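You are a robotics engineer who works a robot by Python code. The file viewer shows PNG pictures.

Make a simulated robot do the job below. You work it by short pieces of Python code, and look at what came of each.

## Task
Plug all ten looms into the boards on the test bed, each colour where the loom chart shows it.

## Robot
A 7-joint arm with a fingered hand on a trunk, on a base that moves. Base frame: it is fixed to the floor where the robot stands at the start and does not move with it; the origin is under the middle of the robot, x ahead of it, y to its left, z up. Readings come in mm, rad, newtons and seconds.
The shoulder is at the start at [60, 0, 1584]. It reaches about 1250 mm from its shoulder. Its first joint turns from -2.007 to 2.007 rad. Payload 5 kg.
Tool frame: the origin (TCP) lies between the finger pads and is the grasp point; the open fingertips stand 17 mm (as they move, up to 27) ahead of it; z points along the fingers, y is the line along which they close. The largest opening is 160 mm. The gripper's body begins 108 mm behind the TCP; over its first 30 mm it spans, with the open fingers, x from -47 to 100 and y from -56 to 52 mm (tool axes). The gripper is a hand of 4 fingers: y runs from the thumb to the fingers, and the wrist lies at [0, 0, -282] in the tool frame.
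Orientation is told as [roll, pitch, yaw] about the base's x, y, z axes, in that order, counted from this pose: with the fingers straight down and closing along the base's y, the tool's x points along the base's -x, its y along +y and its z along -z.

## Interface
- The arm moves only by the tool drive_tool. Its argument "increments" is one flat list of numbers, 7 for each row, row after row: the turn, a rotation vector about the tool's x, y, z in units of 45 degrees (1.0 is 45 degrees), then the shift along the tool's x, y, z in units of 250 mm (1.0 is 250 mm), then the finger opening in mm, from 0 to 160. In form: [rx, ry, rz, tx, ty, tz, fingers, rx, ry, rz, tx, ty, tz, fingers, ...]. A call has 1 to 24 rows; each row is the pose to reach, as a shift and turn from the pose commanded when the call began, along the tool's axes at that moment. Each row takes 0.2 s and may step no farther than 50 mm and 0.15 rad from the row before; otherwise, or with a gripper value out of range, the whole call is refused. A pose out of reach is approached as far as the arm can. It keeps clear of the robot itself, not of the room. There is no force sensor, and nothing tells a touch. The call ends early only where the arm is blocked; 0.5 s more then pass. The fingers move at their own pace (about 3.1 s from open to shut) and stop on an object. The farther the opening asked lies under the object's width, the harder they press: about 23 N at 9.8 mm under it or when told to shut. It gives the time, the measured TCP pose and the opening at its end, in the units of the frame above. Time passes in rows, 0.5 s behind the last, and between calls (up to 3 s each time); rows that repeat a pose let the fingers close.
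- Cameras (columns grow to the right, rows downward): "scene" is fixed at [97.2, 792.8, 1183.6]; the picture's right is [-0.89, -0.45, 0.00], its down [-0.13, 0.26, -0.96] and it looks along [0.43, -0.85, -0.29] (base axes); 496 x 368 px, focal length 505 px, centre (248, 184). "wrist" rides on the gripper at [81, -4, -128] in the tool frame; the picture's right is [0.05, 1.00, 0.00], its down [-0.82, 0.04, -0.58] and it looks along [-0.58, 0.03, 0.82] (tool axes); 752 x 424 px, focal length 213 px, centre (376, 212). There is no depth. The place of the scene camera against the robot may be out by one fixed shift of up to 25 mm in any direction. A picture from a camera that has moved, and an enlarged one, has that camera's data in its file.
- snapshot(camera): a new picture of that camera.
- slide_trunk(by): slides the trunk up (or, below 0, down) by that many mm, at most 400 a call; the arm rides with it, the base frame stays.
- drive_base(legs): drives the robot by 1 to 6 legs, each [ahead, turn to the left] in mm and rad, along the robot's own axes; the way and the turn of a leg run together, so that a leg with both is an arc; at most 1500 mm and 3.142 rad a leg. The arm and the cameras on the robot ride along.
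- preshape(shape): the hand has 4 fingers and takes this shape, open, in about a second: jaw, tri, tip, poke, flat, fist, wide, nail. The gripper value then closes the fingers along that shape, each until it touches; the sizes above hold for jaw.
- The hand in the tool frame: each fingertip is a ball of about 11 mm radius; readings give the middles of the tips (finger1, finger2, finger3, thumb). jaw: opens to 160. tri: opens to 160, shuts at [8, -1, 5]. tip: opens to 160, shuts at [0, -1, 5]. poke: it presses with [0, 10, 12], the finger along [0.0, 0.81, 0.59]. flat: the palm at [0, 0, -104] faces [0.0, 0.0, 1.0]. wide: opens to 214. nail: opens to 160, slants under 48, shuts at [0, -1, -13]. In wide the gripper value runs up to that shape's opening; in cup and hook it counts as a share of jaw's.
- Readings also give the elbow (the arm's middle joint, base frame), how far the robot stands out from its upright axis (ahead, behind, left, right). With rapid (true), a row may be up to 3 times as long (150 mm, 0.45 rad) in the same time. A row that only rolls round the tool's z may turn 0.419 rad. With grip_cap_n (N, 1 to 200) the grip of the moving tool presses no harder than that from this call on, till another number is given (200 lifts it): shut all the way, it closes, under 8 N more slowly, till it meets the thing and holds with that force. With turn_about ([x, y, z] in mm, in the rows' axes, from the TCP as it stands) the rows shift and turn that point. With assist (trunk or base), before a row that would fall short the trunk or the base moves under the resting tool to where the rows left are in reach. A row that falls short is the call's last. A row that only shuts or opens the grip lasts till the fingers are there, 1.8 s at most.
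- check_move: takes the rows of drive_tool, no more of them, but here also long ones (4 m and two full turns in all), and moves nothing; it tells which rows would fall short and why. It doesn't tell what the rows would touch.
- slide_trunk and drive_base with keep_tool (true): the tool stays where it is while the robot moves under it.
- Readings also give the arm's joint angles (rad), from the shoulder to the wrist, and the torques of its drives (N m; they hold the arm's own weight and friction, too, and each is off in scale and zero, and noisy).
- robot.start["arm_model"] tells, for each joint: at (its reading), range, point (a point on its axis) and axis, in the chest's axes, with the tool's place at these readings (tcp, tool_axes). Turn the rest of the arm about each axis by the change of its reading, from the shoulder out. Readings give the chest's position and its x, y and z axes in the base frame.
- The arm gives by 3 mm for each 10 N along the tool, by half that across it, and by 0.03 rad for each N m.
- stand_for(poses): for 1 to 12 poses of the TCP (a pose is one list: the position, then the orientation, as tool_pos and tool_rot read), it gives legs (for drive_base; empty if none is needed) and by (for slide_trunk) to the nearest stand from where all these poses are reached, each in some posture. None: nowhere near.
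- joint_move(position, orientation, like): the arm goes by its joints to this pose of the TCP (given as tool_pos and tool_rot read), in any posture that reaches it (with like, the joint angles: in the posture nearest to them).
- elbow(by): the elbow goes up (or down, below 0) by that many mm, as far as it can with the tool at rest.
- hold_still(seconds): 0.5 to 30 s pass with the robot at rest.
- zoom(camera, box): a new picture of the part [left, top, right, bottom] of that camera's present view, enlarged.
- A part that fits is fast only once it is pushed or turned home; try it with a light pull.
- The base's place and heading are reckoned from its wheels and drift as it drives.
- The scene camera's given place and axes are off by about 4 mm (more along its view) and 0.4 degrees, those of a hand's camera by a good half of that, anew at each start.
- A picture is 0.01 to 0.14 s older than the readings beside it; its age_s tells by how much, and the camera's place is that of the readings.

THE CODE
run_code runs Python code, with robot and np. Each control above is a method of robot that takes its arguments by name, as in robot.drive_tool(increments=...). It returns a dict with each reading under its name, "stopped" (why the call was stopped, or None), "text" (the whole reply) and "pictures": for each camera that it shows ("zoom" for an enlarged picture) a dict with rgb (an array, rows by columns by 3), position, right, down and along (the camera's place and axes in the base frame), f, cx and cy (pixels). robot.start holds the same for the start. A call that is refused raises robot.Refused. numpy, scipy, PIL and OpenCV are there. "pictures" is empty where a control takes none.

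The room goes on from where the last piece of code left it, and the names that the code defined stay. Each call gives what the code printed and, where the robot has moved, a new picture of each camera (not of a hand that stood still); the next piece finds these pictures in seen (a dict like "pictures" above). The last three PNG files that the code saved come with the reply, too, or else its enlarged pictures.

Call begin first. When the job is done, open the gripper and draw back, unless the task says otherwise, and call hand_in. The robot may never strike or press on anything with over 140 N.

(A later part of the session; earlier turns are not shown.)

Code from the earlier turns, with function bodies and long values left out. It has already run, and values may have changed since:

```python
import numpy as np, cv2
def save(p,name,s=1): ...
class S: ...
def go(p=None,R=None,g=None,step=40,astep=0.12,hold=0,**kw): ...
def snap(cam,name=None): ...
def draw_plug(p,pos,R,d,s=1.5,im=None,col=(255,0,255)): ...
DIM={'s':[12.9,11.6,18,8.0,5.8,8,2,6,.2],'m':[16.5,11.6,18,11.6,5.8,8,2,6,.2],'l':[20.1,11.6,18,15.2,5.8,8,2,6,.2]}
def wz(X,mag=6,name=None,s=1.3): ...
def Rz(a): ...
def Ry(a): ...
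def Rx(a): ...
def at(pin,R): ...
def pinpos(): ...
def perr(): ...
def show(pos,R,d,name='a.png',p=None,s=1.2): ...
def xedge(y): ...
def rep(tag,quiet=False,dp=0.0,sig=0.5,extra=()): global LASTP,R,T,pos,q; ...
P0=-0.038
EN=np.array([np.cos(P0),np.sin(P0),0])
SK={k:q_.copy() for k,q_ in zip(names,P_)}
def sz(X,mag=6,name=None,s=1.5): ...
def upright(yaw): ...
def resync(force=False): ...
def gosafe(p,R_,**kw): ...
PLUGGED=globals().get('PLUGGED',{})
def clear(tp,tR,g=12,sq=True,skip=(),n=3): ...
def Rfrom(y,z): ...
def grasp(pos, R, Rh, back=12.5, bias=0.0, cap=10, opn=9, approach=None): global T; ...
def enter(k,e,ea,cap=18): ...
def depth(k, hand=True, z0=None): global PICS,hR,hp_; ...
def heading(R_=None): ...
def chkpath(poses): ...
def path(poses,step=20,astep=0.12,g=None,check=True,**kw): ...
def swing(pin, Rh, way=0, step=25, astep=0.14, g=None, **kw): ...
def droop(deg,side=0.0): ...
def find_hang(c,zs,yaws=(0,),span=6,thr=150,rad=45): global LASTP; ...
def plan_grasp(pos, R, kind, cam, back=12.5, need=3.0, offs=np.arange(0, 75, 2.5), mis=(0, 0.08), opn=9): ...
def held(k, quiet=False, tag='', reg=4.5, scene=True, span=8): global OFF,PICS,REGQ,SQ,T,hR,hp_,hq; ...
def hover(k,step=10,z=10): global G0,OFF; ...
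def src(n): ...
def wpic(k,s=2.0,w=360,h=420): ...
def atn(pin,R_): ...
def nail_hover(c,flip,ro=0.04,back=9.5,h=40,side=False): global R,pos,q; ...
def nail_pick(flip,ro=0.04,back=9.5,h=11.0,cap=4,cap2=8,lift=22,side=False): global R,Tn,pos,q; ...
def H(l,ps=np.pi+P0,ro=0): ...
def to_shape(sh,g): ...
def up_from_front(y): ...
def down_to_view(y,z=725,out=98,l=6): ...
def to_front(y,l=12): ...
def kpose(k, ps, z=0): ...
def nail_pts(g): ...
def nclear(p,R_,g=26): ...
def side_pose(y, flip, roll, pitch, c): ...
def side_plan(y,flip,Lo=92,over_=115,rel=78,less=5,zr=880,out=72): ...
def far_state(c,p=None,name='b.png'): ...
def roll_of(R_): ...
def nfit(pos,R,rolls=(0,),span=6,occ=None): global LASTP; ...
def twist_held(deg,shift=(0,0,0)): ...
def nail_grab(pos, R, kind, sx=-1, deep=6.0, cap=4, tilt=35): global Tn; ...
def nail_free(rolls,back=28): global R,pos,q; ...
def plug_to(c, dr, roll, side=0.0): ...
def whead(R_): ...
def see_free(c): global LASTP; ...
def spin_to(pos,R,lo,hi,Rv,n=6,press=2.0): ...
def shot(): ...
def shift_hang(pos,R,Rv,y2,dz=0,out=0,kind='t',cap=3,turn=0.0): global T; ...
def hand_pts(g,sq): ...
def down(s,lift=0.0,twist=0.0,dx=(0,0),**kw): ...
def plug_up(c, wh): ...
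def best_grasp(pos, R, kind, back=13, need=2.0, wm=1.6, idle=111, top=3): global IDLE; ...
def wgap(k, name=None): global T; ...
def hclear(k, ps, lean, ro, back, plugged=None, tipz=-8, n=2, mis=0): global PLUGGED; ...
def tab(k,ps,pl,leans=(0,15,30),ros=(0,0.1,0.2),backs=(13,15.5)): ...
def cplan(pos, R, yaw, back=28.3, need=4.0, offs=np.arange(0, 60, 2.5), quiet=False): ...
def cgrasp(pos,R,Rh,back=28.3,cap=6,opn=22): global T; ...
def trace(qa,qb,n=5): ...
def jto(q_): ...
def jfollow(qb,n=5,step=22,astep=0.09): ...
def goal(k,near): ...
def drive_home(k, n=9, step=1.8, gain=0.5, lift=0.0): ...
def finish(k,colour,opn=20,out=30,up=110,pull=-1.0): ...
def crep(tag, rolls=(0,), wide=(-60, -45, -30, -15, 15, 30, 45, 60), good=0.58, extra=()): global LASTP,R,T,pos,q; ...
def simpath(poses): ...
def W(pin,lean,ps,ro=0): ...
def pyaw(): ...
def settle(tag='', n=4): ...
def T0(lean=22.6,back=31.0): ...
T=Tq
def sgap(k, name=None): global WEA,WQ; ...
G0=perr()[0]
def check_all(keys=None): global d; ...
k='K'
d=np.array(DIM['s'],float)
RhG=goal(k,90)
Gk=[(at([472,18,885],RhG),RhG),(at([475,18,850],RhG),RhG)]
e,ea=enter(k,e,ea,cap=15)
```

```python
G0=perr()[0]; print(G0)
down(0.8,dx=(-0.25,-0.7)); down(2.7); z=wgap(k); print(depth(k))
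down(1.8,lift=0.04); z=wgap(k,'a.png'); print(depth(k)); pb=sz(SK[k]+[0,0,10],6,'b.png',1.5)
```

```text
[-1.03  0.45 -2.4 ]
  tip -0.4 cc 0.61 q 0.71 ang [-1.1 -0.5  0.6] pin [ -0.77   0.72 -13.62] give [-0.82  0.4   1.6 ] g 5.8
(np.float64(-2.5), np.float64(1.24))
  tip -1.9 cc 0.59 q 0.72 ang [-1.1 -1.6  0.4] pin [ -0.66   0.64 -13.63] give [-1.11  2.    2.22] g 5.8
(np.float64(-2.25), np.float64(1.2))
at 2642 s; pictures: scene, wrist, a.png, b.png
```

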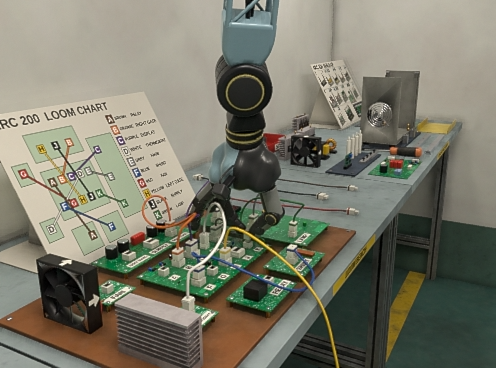

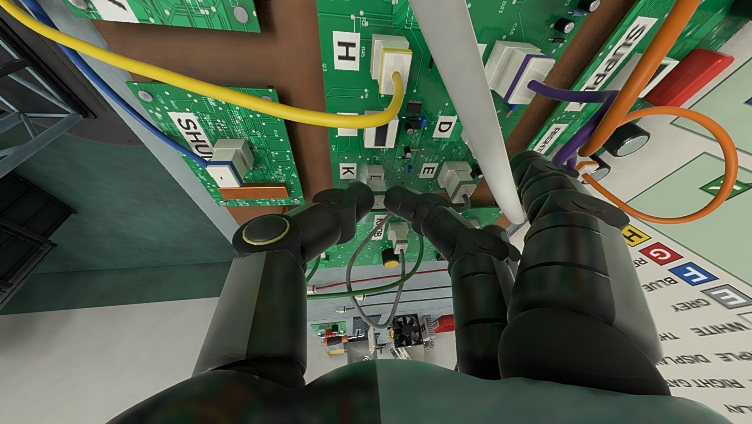

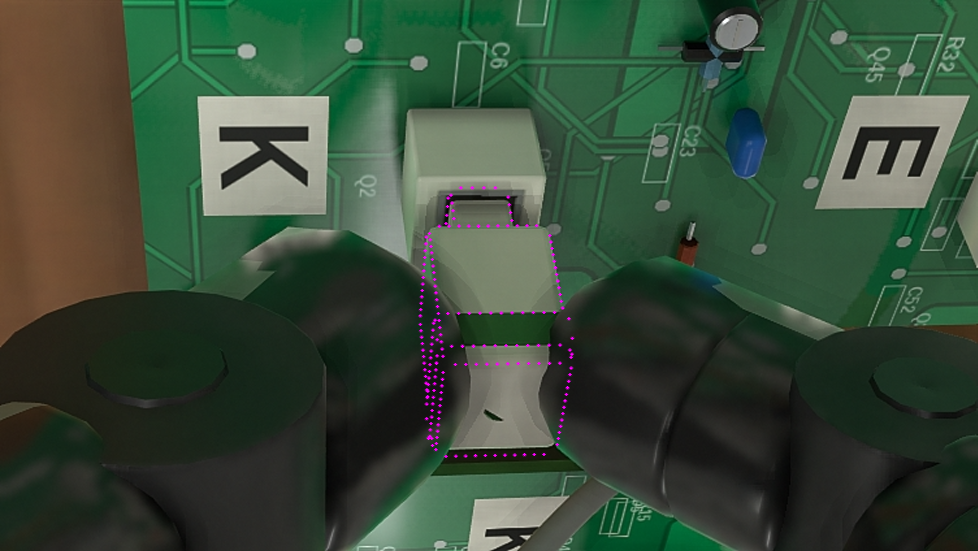

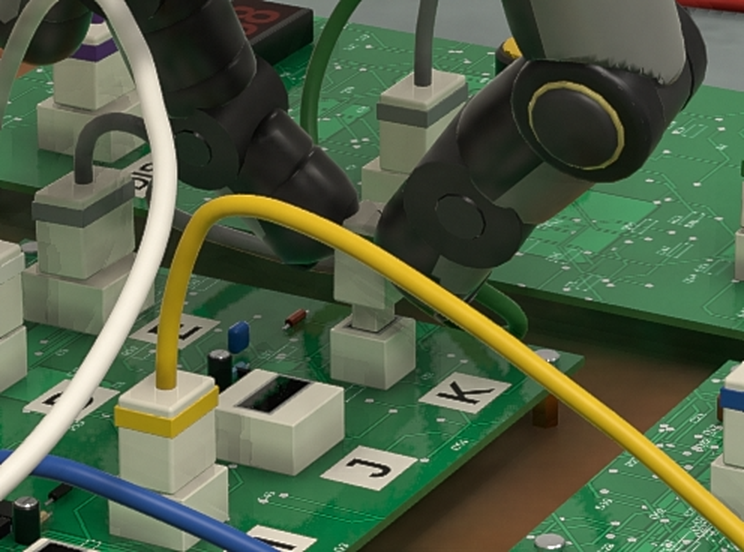

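```python
z=drive_home(k); print(depth(k)); pb=sz(SK[k]+[0,0,10],6,'b.png',1.5)
```

```text
tip -2.0 cc 0.58 q 0.71 ang [-1.3 -1.5  0.3] pin [ -0.74   0.6  -13.49] give [-1.5   2.21  3.62] g 5.8
  tip -3.1 cc 0.58 q 0.75 ang [-0.5 -0.1  0.1] pin [ -0.59   0.46 -13.64] give [-0.39  0.96  4.72] g 5.8
  tip -3.8 cc 0.52 q 0.80 ang [-0.9  0.2 -0.3] pin [ -0.74   0.37 -13.5 ] give [-0.47  2.15  4.42] g 5.9
  tip -6.6 cc 0.56 q 0.82 ang [0.3 0.8 0.2] pin [ -0.65   0.83 -13.29] give [-1.12  1.53  4.02] g 5.9
  tip -8.1 cc 0.51 q 0.74 ang [-0.8  0.2  0.2] pin [ -0.64   0.75 -13.25] give [-0.06  1.55  3.92] g 5.9
  tip -8.6 cc 0.51 q 0.77 ang [ 0.4  0.3 -0.1] pin [ -0.79   0.2  -13.48] give [-0.11  1.7   5.22] g 6.0
  tip -9.3 cc 0.51 q 0.91 ang [ 2.2 -0.  -0.9] pin [ -1.11  -0.38 -13.99] give [-0.36  1.93  7.12] g 6.5
  tip -9.4 cc 0.50 q 0.77 ang [ 1.6  0.3 -0.9] pin [ -1.29  -0.76 -13.88] give [-0.57  1.92  8.52] g 6.8
(np.float64(-8.75), np.float64(1.52))
at 2648 s; pictures: scene, wrist, a.png, b.png
```

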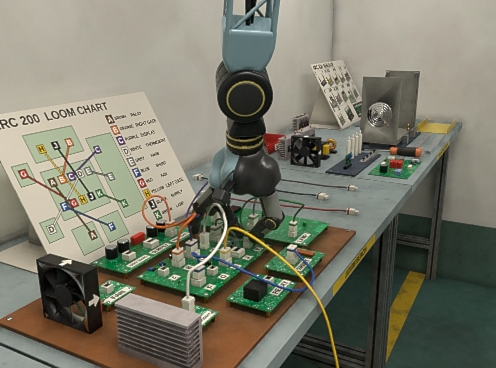

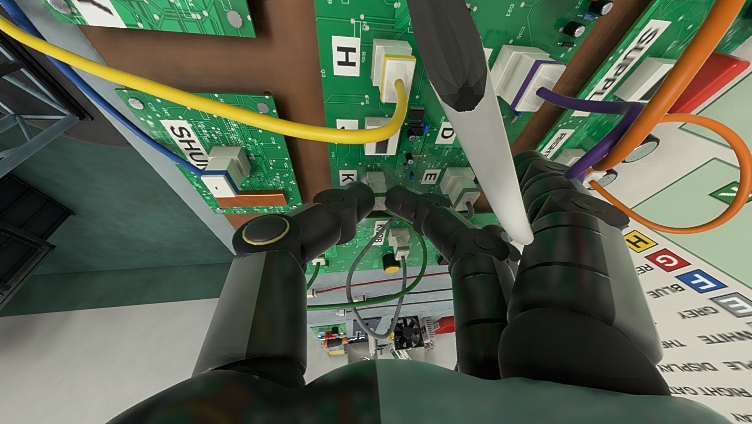

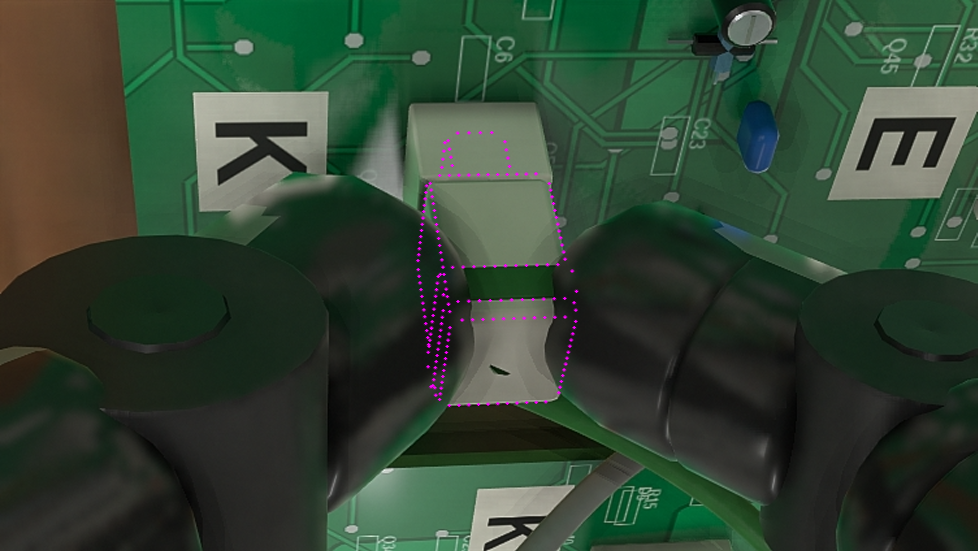

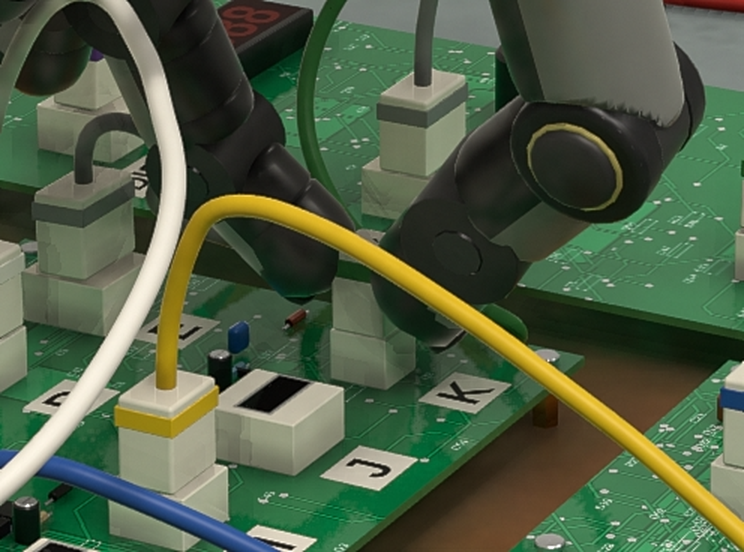

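```python
go(S.cp+[0,0,11.5],step=1.5,quiet=True,contact=True); wgap(k)
down(7); wgap(k); go(S.cp+[0,0,3.5],step=1.5,quiet=True,contact=True)
go(g=d[1]+8,hold=4,quiet=True,contact=True); PLUGGED[k]='green'; resync()
go(S.cp+[0,0,35],step=5,quiet=True)
pb=sz([530,70,860],3,'b.png',2.2)
```

```text
tip -7.3 cc 0.54 q 0.81 ang [0.3 0.4 0.3] pin [ -0.62   0.74 -14.21] give [ 0.01  0.72 -0.58] g 5.6
  tip -8.9 cc 0.52 q 0.86 ang [ 1.1  0.7 -0.8] pin [ -0.95  -0.56 -14.39] give [-0.48  2.02  5.42] g 6.0
at 2656 s; pictures: scene, wrist, b.png
```

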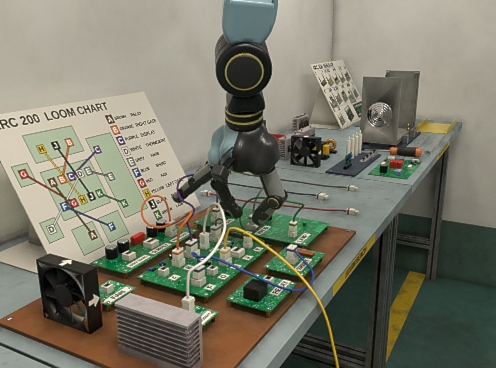

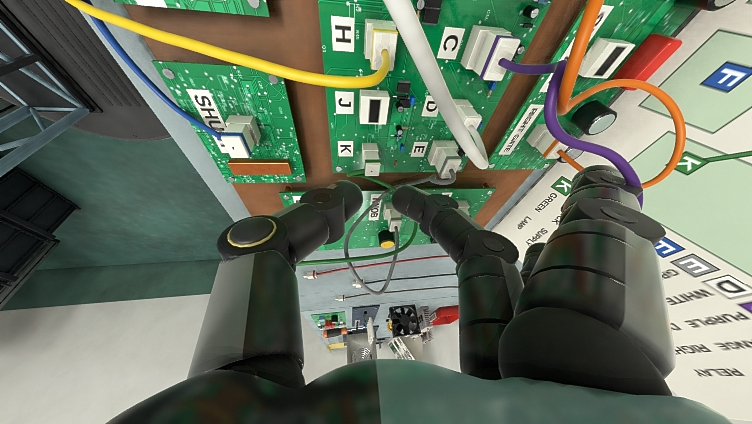

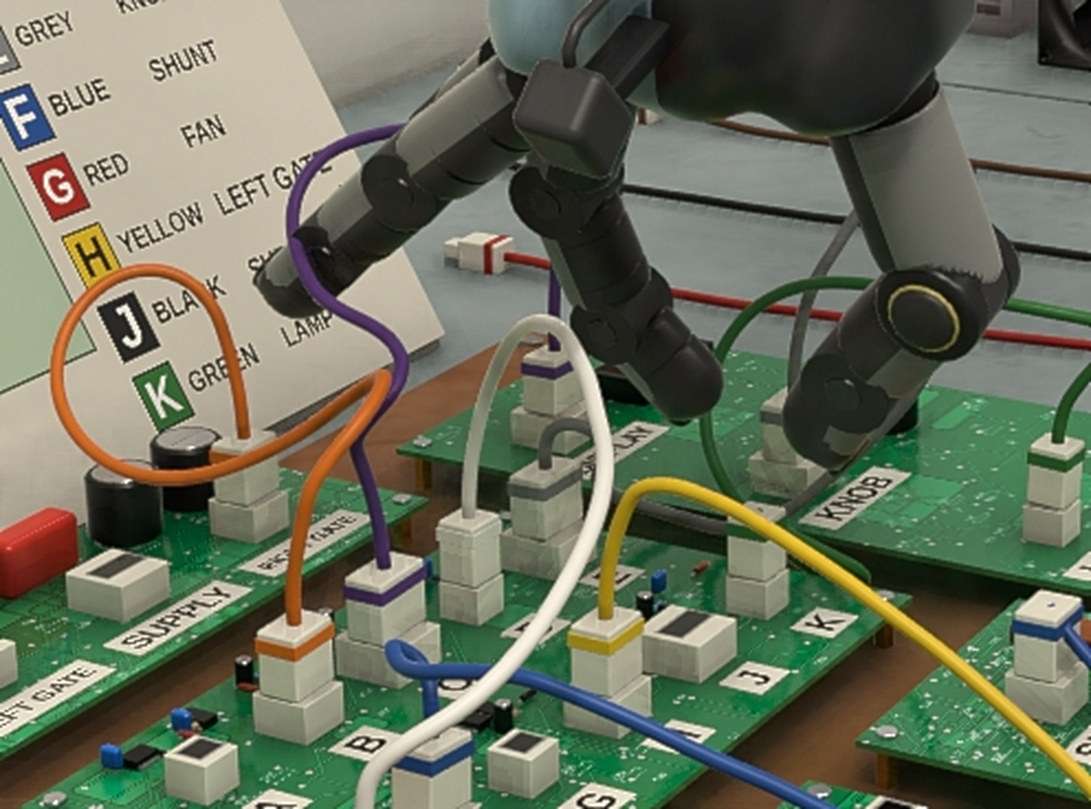

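```python
go(S.cp+[-25,-8,6],step=4,quiet=True); go(S.cp+[-30,-8,16],step=4,quiet=True)
pb=sz([510,50,880],3,'b.png',2.2)
```

```text
at 2660 s; pictures: scene, wrist, b.png
```

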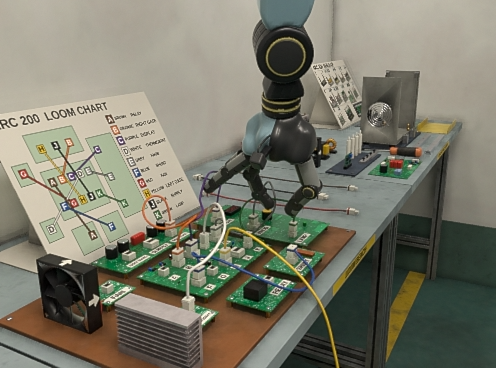

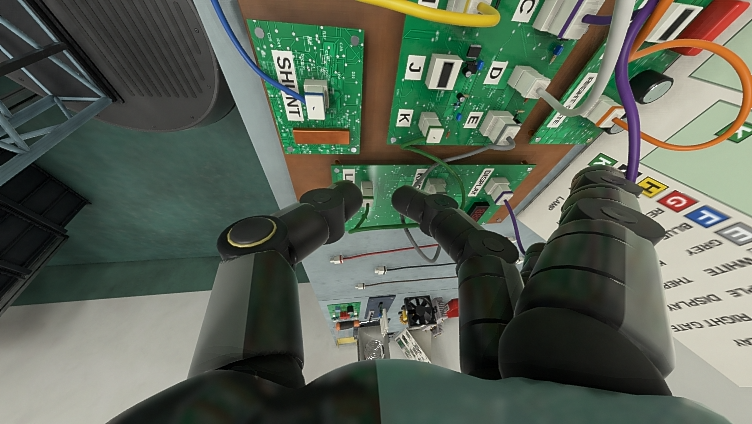

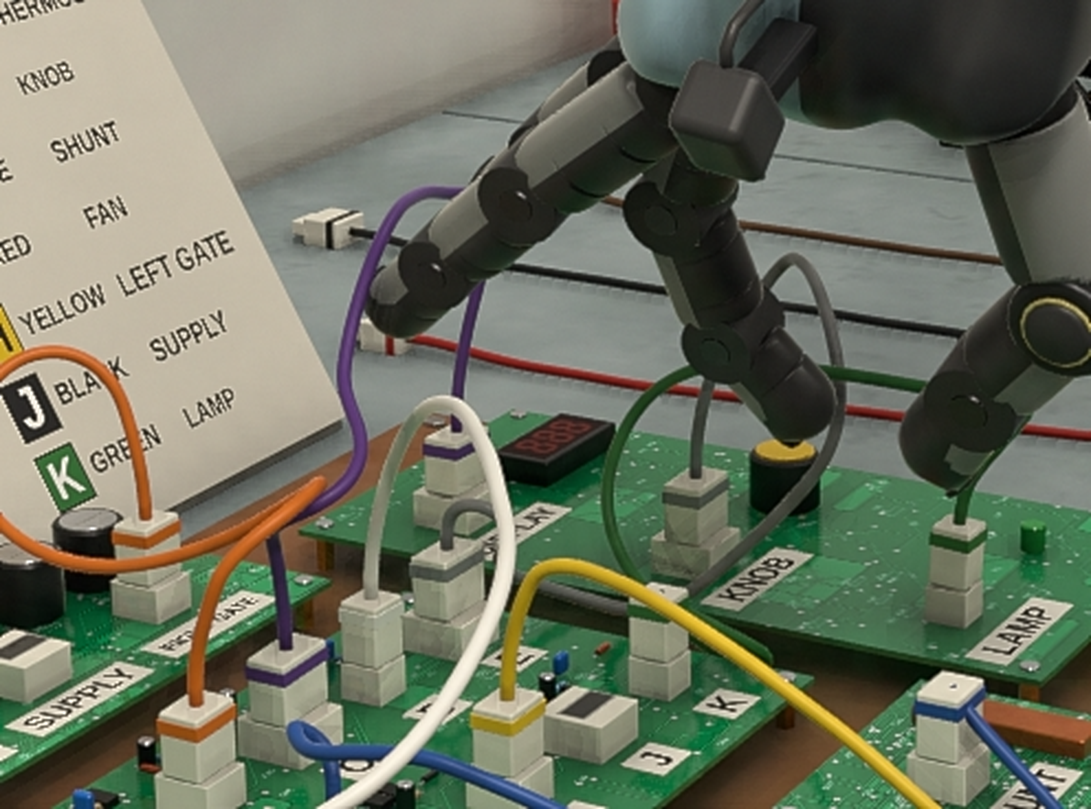

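```python
go(S.cp+[-32,0,4],step=5,quiet=True); gosafe(S.cp+[-15,0,110],S.cR,step=12,quiet=True)
check_all(); pb=sz([500,60,850],2.6,'b.png',2.4); print(S.r['joint angles'])
```

```text
{'SHUNT': (-8.5, 1.93), 'F': (-7.0, 1.6), 'E': (-8.0, 2.11), 'KNOB': (-8.5, 2.36), 'LAMP': (-8.25, 1.87), 'C': (-8.5, 2.22), 'DISPLAY': (-7.25, 1.77), 'B': (-8.75, 2.11), 'RGATE': (-8.75, 1.79), 'THERMO': (-8.75, 1.99), 'D': (-9.0, 1.69), 'H': (-9.0, 1.89), 'K': (-8.5, 1.55)}
[-0.665, 0.759, -0.438, 2.283, -0.182, 0.119, 0.511]
at 2664 s; pictures: scene, wrist, b.png
```

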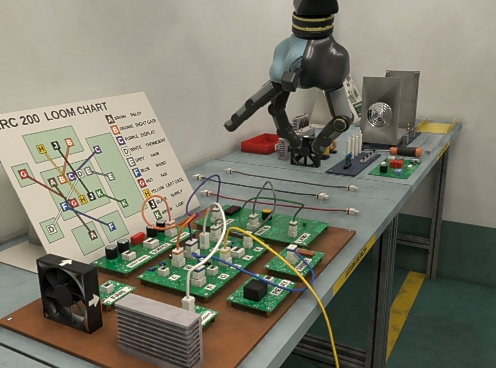

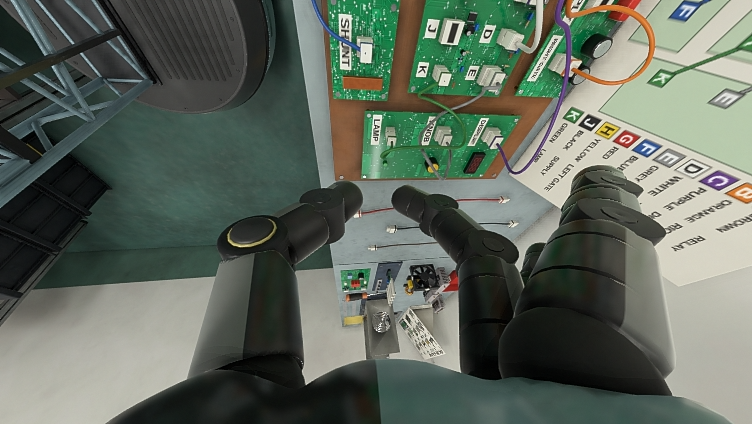

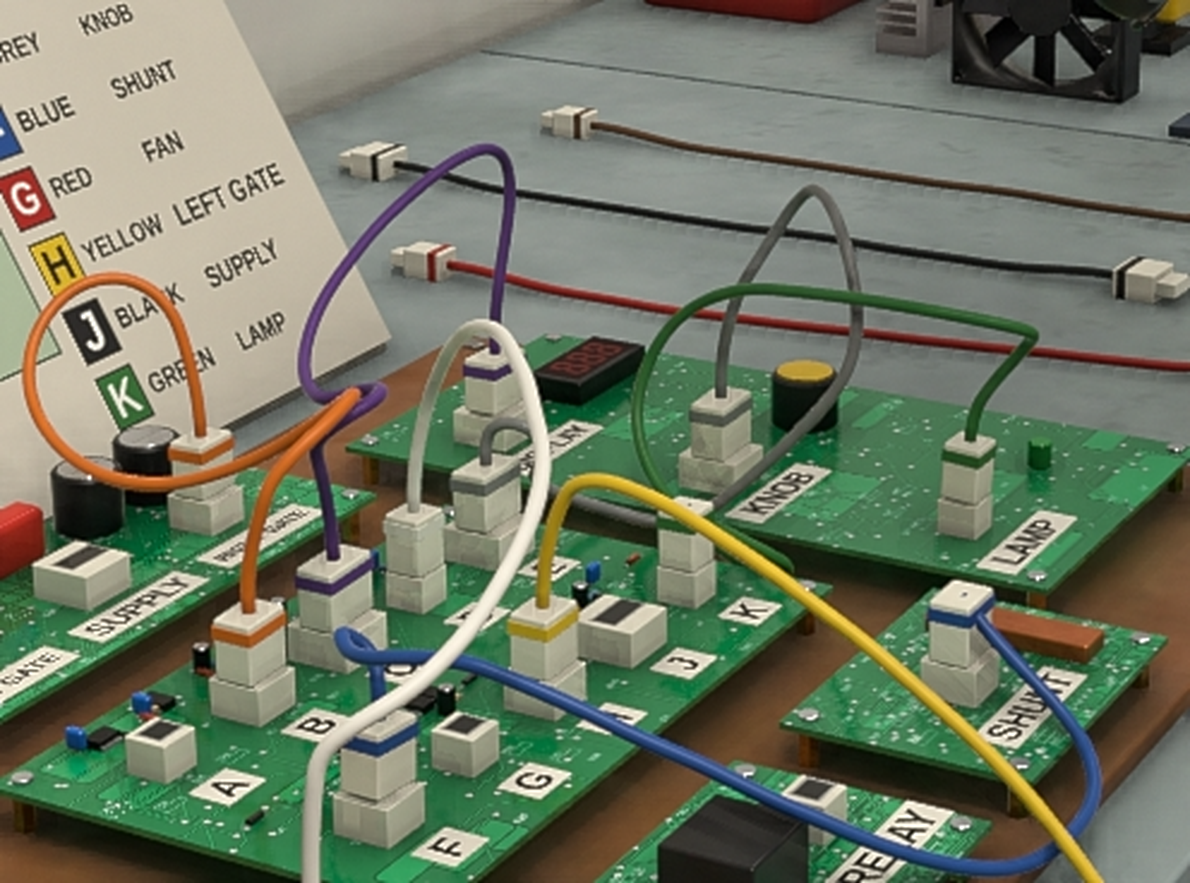

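```python
k='LGATE'; d=np.array(DIM['m'],float)
tab(k,0,[],leans=(5,12,20,26),ros=(0,0.1,0.2),backs=(14,29))
for m in (-30,-15,15,30,45): print(m,hclear(k,0,15,0,29,mis=m),hclear(k,0,15,0.08,14,mis=m/3))
go(g=d[0]+10,quiet=True); y=115
swing([380,y,1030],H(12),way=1); print(S.r['joint angles'])
path([W([xedge(y)-60,y,900],12,178),W([xedge(y)-115,y,790],14,178),W([xedge(y)-105,y,715],16,178)],step=20); go(hold=3,quiet=True); print(S.r['joint angles'])
pa=wz([xedge(y)-30,y,670],2.2,'a.png',1.4)
```

```text
LGATE 0 []
   back 14 lean 5 [(-8.8, 'idle+30', 'cap3'), (0.7, 'idle+30', 'cap3'), (7.5, 'thnail', 'gates')]
   back 14 lean 12 [(-12.4, 'idle+30', 'cap3'), (-2.9, 'idle+30', 'cap3'), (6.6, 'idle+30', 'cap3')]
   back 14 lean 20 [(-14.9, 'idle+30', 'cap3'), (-6.9, 'idle+30', 'cap3'), (1.7, 'cam', 'chart')]
   back 14 lean 26 [(-14.9, 'idle+30', 'cap3'), (-12.3, 'cam', 'chart'), (-13.1, 'cam', 'chart')]
   back 29 lean 5 [(6.2, 'idle+30', 'cap3'), (15.7, 'idle+30', 'cap3'), (15.0, 'th', 'cap1')]
   back 29 lean 12 [(2.6, 'idle+30', 'cap3'), (12.1, 'idle+30', 'cap3'), (14.9, 'th', 'cap1')]
   back 29 lean 20 [(-1.4, 'idle+30', 'cap3'), (8.1, 'idle+30', 'cap3'), (9.1, 'cam', 'chart')]
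   back 29 lean 26 [(-4.4, 'cam', 'chart'), (-4.8, 'cam', 'chart'), (-5.6, 'cam', 'chart')]
-30 [(11.0, 'idle+30', 'RGATEplug'), (11.0, 'thnail', 'cap1')] [(-1.1, 'idle+30', 'cap3'), (2.8, 'idle+30', 'RGATEplug')]
-15 [(1.4, 'idle+30', 'RGATEplug'), (10.1, 'idle+30', 'cap3')] [(-6.3, 'idle+30', 'cap3'), (6.6, 'th', 'cap1')]
15 [(8.4, 'idle+30', 'cap3'), (11.0, 'idle-30', 'RGATEplug')] [(-6.3, 'idle+30', 'cap3'), (9.0, 'idle+30', 'red')]
30 [(14.3, 'f2', 'cap2'), (16.0, 'f2', 'cap1')] [(-3.1, 'idle+30', 'cap3'), (7.6, 'idle+30', 'red')]
45 [(3.3, 'idle+30', 'chart'), (13.0, 'f2', 'cap2')] [(4.7, 'idle+30', 'cap3'), (6.0, 'idle-30', 'RGATEplug')]
[-0.349, 0.602, -0.065, 2.332, -0.96, 0.028, -0.311]
[-1.042, 1.527, -0.36, 2.335, -0.169, -0.871, -0.396]
at 2673 s; pictures: scene, wrist, a.png
```

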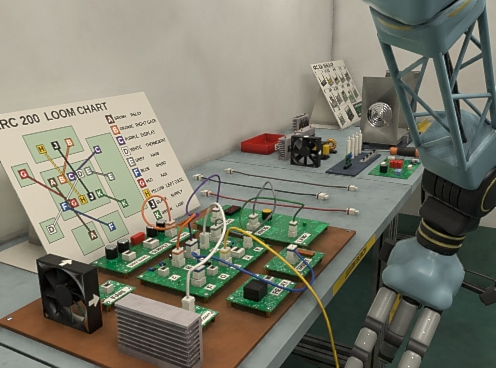

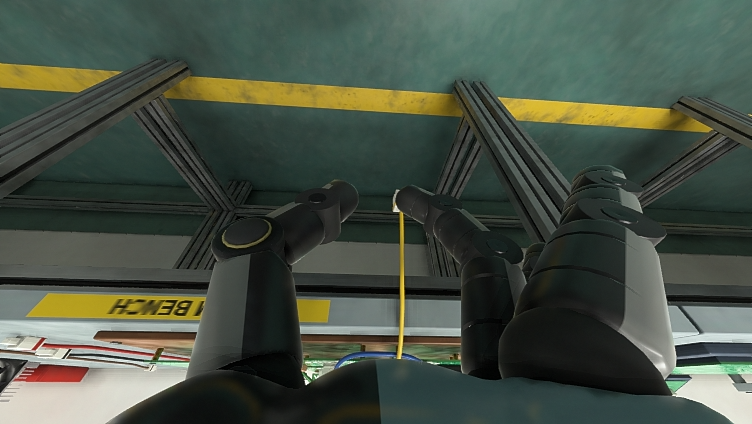

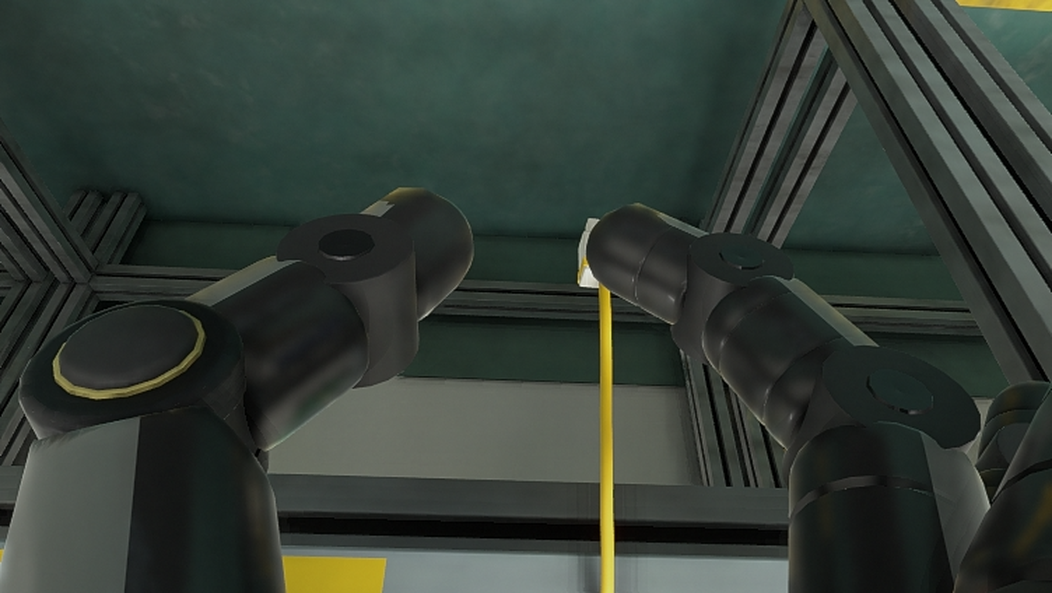

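```python
y=138; path([W([xedge(y)-85,y,700],14,178)],step=10); go(hold=2,quiet=True)
pos,R,q=find_hang([xedge(y)-30,y,660],[droop(90),droop(78),droop(100)],yaws=(0,),rad=60); show(pos,R,d); print(roll_of(R))
for yw in (0,10,20,30):
    Rq=cplan(pos,R,yw,need=3)
Rg=plan_grasp(pos,R,'w',-1,back=14,mis=(0,0.1,0.2))
```

```text
hang [271.25 144.1  647.08] nose [-0.13  0.02 -0.99] droop 82 width [0.09 1.   0.01] q 0.88 from edge 38
2.9781373051449473
plan: yaw 0 off 22.5 (3.8, 'idle-30', 'bench') heading 175 z [ 0.25 -0.02 -0.97]
plan: yaw 10 off 12.5 (4.4, 'idle-30', 'bench') heading 185 z [ 0.08  0.04 -1.  ]
plan: yaw 20 off 10.0 (3.9, 'palm', 'bench') heading 195 z [ 0.03  0.06 -1.  ]
plan: yaw 30 off 17.5 (3.5, 'th', 'bench') heading 205 z [ 0.14  0.14 -0.98]
plan: off 15.0 mis -0.1 (5.7, 'idle-30', 'bench') heading 180 z [ 0.13  0.02 -0.99]
at 2675 s; pictures: scene, wrist, a.png
```

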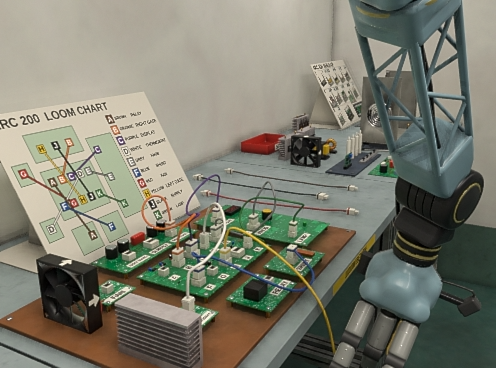

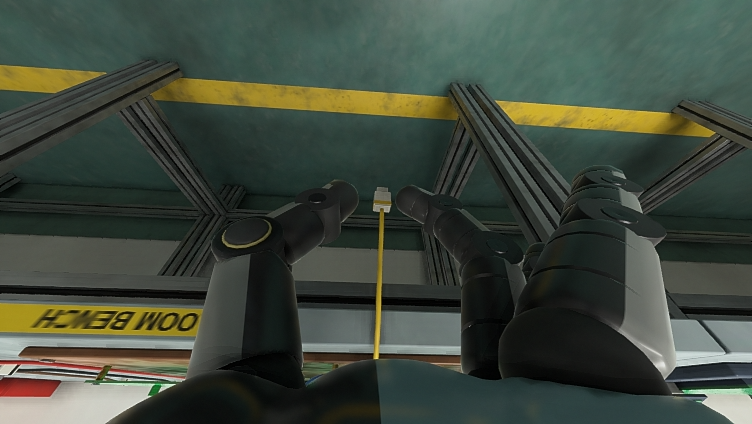

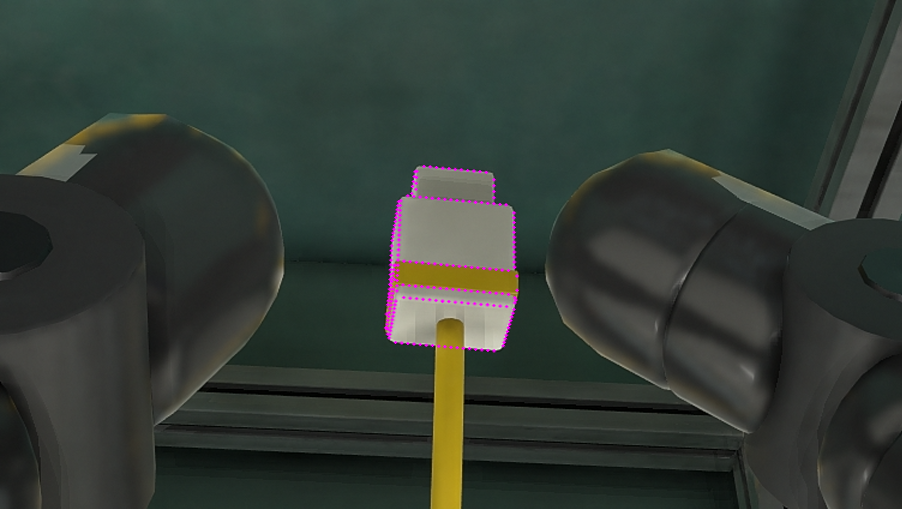

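```python
code='''
def both(pos,R,kind,k,near,back=14,yaws=(0,5,10),rolls=(0,0.06,0.12,0.18),offs=(8,12,16,20),top=6):
    # pinches ranked by the smaller of the room at the bench edge and the room at the socket
    a=R[:,1] if kind=='w' else R[:,0]; wd=d[0] if kind=='w' else d[1]; n=R[:,2]; pin=pos-back*n; B=Rfrom(a,n); out=[]
    if back>22: wd=4
    if B[:,0]@EN>0: B=B@Rz(np.pi)
    for yw in yaws:
        for ro in rolls:
            for off in offs:
                Rq=B@Rz(-np.radians(yw))@Rx(-ro)@Ry(-np.radians(off)); tp=at(pin,Rq); c=min(clear(tp,Rq,max(wd+9,20),False,n=1)+clear(tp,Rq,wd-3,True,n=1))
                Tq=(Rq.T@(pos-tp),Rq.T@R); Rh=max([upright(P0)@Tq[1].T,upright(P0+np.pi)@Tq[1].T],key=lambda R_:np.cos(heading(R_)-np.radians(near)))
                c2=clear(SK[k]-Rh@Tq[0],Rh,wd-3,True,skip=(k,),n=1)[0]; out.append((min(c[0],c2[0]),yw,ro,off,c,c2,Rq))
    out.sort(key=lambda r:-r[0])
    for r in out[:top]: print(r[1:6])
    return out
'''
open('/workdir/runs/start0/h28.py','a').write(code); exec(code,globals())
res=both(pos,R,'w',k,0,yaws=(5,10,14),rolls=(0.12,0.16,0.2),offs=(8,12,16),top=10)
```

```text
(5, 0.2, 16, (3.0, 'idle-30', 'bench'), (4.6, 'idle+30', 'cap3'))
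(10, 0.16, 16, (2.5, 'palm', 'bench'), (2.4, 'idle+30', 'cap3'))
(10, 0.2, 16, (1.7, 'palm', 'bench'), (5.9, 'idle+30', 'cap3'))
(5, 0.16, 16, (3.5, 'idle-30', 'bench'), (0.8, 'idle+30', 'cap3'))
(14, 0.12, 16, (0.2, 'palm', 'bench'), (4.4, 'idle+30', 'cap3'))
(10, 0.12, 16, (3.6, 'palm', 'bench'), (-0.8, 'idle+30', 'cap3'))
(14, 0.16, 16, (-1.2, 'palm', 'bench'), (6.7, 'idle+30', 'cap3'))
(5, 0.12, 12, (-1.3, 'palm', 'bench'), (-1.0, 'idle+30', 'cap3'))
(5, 0.16, 12, (-2.0, 'palm', 'bench'), (2.8, 'idle+30', 'cap3'))
(14, 0.2, 16, (-2.5, 'palm', 'bench'), (7.0, 'thnail', 'gates'))
at 2675 s; pictures: none, as the robot has not moved
```

```python
res=both(pos,R,'w',k,0,yaws=(7,),rolls=(0.2,),offs=(16,),top=1); Rg=res[0][6]
grasp(pos,R,Rg,back=14,cap=4); go(S.cp+[-14,0,5],step=4,quiet=True); go(g=0,hold=4,grip_cap_n=11,quiet=True); rep('cap11',sig=1.0)
show(pos,R,d); RhG=goal(k,0); pq=SK[k]-RhG@T[0]; print(clear(pq,RhG,13,True,skip=(k,),n=8))
```

```text
(7, 0.2, 16, (4.6, 'idle-30', 'bench'), (4.7, 'idle+30', 'cap3'))
clear [(4.7, 'palm', 'bench'), (28.5, 'idle-30', 'beam')] [(4.6, 'idle-30', 'bench'), (24.9, 'idle-30', 'beam')]
plug [272.82 144.02 646.04] nose [-0.14  0.02 -0.99] width [0.09 1.   0.01] q 0.85
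around [ -0.89   0.11 -14.05] 0.87
closed g 12.2 pin [ -0.18   0.06 -13.63] piv 73.9 wdir [-0.04  0.98  0.18] q 0.87 idle [107.9  -2.5] [106.1  -1.1]
cap11 g 11.2 pin [ -0.31  -0.01 -13.43] piv 73.3 wdir [-0.03  0.99  0.16] q 0.92 idle [96.2  4.3] [95.9  4.8]
heading 2 z [-0.28 -0.15 -0.95] [(-1.6, 'idle+30', 'cap3'), (7.6, 'thnail', 'gates'), (9.4, 'th', 'cap1')]
[(-1.6, 'idle+30', 'cap3'), (7.6, 'thnail', 'gates'), (9.4, 'th', 'cap1'), (10.4, 'f2', 'cap2'), (12.0, 'idle+30', 'red'), (12.3, 'cam', 'chart'), (17.8, 'idle-30', 'RGATEplug'), (18.6, 'idle+30', 'cap4')]
at 2684 s; pictures: scene, wrist, a.png
```

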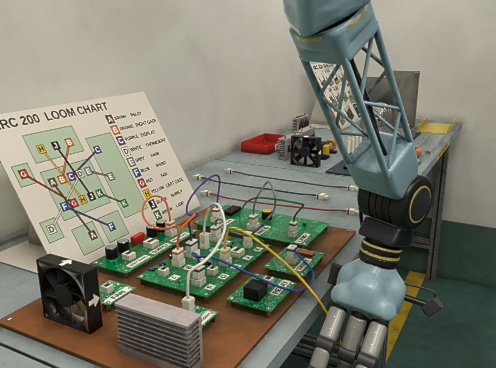

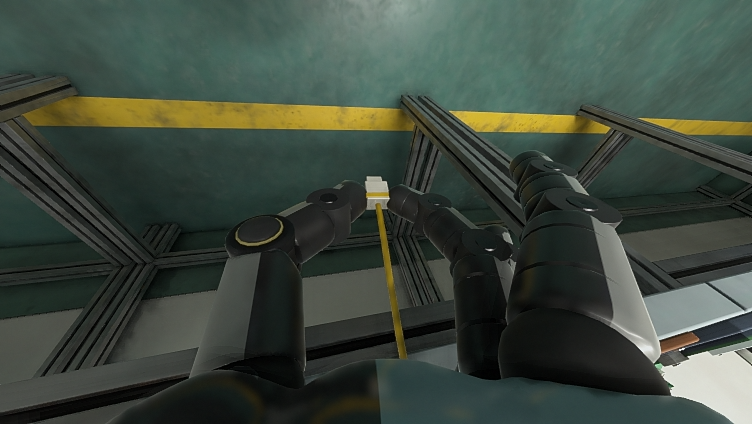

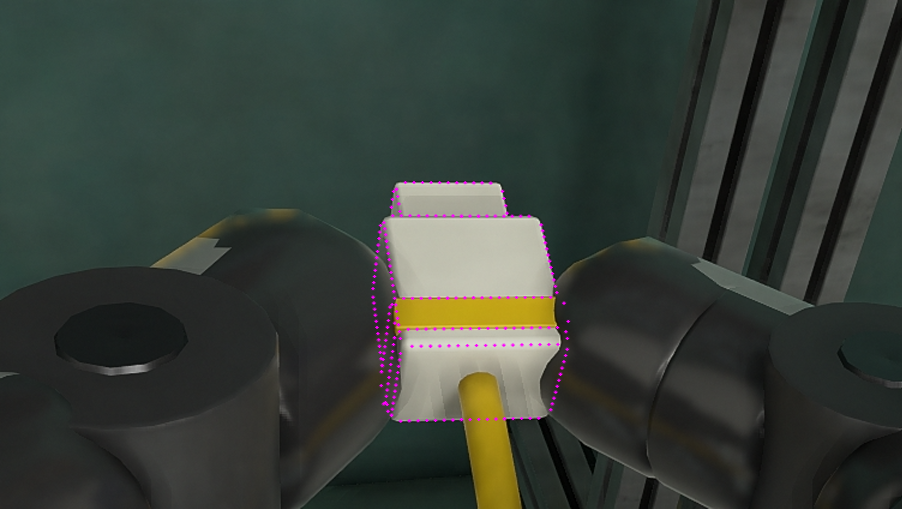

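```python
Y1=[W([250,143,740],12,180,0.1),W([258,143,820],12,180,0.08),W([300,150,920],12,174,0.05),W([390,165,990],10,158,0.05),W([440,205,1000],10,115,0.05),W([510,215,1000],12,70,0.08),W([580,195,980],15,25,0.12),(at([630,183,940],RhG),RhG)]
simpath(Y1+[(pq,RhG)]); print(chkpath(Y1+[(pq,RhG)])[:200]); print([clear(p_,R_,13,True,n=1) for p_,R_ in Y1[:2]+Y1[-2:]])
path(Y1[:5],step=14,astep=0.07); rep('mid'); print(S.r['joint angles']); pb=sz([470,170,920],2.2,'b.png',2)
```

```text
[250. 143. 740.] [-0.83  1.39 -0.37  2.29 -0.4  -0.8  -0.44] 
   [258. 143. 820.] [-0.82  1.2  -0.4   2.4  -0.47 -0.71 -0.46] 
   [300. 150. 920.] [-0.79  0.91 -0.41  2.43 -0.61 -0.43 -0.33] 
   [390. 165. 990.] [-0.39  0.7  -0.04  2.24 -1.    0.07  0.17] 
   [ 440.  205. 1000.] [-0.43  0.75  0.01  2.02 -0.53  0.36  0.49] 
   [ 510.  215. 1000.] [-0.44  0.87 -0.02  1.72 -0.31  0.66  1.03] 
   [580. 195. 980.] [-0.37  1.06 -0.05  1.36 -0.12  0.98  1.55] 
   [630. 183. 940.] [-0.3   1.24 -0.06  1.06 -0.01  1.16  1.82] 
   [642. 181. 826.] [-0.29  1.46 -0.06  0.86 -0.01  1.15  1.82] 
every row is in reach
fingertips at the last pose, as now bent (base frame): [[669.0, 93.0, 831.0], [636.0, 171.0, 827.0], [612.0, 92.0, 849.0], [635.0, 206.0, 824.0]]
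[[(22.3, 'idle-30', 'bench')], [(48.2, 'idle-30', 'bench')], [(140.7, 'thnail', 'Bplug')], [(79.0, 'cam', 'chart')]]
mid g 11.1 pin [ -0.28  -0.12 -13.52] piv 73.2 wdir [-0.02  0.99  0.14] q 0.84 idle [96.2  4.3] [95.9  4.8]
[-0.506, 0.757, -0.051, 2.021, -0.401, 0.344, 0.382]
at 2693 s; pictures: scene, wrist, b.png
```

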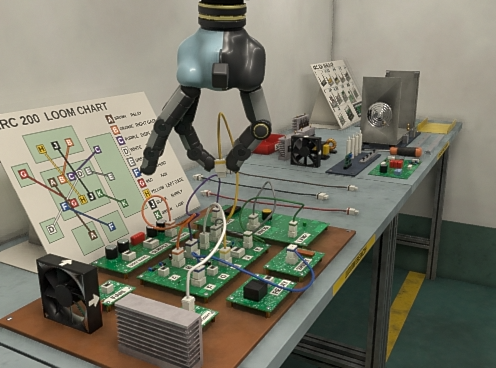

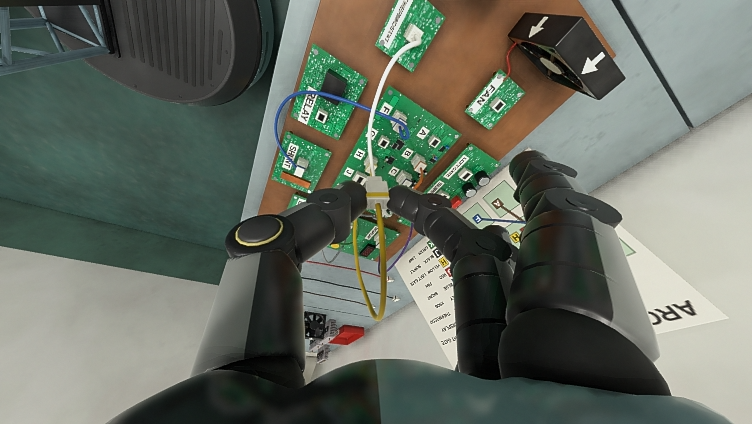

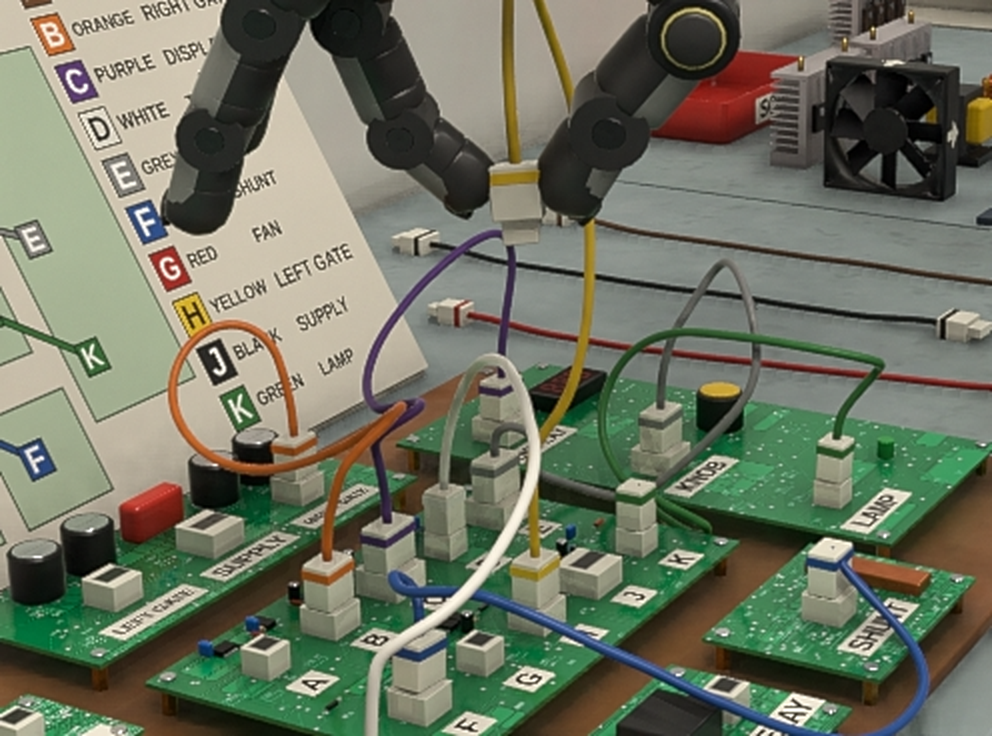

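```python
import inspect,glob,os
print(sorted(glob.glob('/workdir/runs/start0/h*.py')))
for n in ['path','goal','hover','enter','down','drive_home','finish','wgap','rep','perr','over','check_all','go','W','H']:
    try:
        print(src(n))
    except Exception as e: print(n,e)
```

```text
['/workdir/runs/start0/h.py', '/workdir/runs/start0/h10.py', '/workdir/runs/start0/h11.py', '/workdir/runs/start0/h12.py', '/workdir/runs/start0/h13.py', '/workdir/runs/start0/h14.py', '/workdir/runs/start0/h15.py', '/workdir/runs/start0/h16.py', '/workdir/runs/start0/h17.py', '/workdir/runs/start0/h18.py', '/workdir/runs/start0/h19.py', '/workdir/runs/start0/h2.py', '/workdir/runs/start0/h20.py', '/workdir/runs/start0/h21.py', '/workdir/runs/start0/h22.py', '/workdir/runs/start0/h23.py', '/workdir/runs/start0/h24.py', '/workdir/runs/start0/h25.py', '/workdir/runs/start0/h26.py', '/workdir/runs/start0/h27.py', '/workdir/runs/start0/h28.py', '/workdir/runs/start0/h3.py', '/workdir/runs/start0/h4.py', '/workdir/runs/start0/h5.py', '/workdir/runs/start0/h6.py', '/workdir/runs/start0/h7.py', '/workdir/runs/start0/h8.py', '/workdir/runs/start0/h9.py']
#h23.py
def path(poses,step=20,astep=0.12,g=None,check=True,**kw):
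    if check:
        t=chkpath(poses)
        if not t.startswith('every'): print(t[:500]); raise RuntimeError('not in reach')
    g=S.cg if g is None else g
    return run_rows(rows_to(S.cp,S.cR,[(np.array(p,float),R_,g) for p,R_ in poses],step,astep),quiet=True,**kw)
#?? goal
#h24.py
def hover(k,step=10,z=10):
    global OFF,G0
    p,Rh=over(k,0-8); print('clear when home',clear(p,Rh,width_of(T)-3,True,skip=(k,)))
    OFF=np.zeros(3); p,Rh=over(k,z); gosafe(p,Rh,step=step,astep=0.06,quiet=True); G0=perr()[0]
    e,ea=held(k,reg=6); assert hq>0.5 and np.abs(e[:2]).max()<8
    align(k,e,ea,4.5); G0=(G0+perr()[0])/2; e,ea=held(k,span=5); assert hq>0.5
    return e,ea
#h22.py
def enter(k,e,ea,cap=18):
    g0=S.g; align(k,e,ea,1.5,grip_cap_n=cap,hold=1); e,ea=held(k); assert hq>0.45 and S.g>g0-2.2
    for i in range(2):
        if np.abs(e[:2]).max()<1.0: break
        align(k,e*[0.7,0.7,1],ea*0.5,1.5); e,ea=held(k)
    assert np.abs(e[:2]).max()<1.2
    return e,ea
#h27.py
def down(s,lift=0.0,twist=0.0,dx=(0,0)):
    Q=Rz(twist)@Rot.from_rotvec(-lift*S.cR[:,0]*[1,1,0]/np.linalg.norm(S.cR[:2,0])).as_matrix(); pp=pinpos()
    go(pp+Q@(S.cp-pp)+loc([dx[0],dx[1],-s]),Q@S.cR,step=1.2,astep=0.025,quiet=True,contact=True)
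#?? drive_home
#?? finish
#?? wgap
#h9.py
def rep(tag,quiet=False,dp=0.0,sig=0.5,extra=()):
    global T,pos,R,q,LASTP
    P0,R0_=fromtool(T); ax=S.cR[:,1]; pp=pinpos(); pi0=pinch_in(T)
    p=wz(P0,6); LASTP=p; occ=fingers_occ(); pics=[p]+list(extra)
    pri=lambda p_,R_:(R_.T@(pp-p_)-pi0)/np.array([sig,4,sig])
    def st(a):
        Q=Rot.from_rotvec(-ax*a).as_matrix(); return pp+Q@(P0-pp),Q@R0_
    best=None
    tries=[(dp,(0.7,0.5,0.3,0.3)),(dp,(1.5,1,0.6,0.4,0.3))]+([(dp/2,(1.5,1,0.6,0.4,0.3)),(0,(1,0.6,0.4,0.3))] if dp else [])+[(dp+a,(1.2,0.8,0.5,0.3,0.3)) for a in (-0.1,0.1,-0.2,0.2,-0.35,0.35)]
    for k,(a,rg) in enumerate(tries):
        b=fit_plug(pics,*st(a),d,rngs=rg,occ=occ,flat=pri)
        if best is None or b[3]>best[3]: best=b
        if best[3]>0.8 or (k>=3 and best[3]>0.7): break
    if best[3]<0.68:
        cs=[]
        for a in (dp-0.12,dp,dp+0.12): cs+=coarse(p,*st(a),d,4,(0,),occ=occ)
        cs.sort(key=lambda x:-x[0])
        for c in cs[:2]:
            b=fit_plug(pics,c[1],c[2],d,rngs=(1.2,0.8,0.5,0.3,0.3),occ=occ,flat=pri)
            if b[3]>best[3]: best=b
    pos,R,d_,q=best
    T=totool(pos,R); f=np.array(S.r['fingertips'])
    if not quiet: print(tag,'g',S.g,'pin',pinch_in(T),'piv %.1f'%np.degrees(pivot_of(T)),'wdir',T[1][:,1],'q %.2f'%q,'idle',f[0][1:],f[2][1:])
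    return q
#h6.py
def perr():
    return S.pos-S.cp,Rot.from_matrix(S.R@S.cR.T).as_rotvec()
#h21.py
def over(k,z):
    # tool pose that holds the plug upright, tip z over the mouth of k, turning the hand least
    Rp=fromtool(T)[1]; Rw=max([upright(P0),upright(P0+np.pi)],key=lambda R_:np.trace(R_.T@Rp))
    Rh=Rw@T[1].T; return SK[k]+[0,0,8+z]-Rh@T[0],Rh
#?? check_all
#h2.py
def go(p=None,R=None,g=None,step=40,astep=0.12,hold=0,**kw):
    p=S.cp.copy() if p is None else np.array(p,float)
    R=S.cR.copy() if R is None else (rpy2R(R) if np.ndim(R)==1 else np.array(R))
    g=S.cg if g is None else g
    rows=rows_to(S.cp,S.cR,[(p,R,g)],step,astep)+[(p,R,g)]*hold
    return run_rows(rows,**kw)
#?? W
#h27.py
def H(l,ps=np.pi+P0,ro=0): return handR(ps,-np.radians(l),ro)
at 2693 s; pictures: none, as the robot has not moved
```

```python
path(Y1[5:],step=14,astep=0.07)
print(S.r['joint angles'],pinpos())
rep('over LGATE')
p=snap('scene'); save(p['rgb'] if isinstance(p,dict) else p,'a.png')
```

```text
[-0.456, 1.269, -0.323, 1.056, 0.269, 1.183, 1.674] [630. 183. 940.]
over LGATE g 11.2 pin [ -0.36  -0.44 -13.38] piv 72.3 wdir [-0.02  0.99  0.16] q 0.92 idle [93.5  5.1] [95.3  4.3]
at 2699 s; pictures: scene, wrist, a.png
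```

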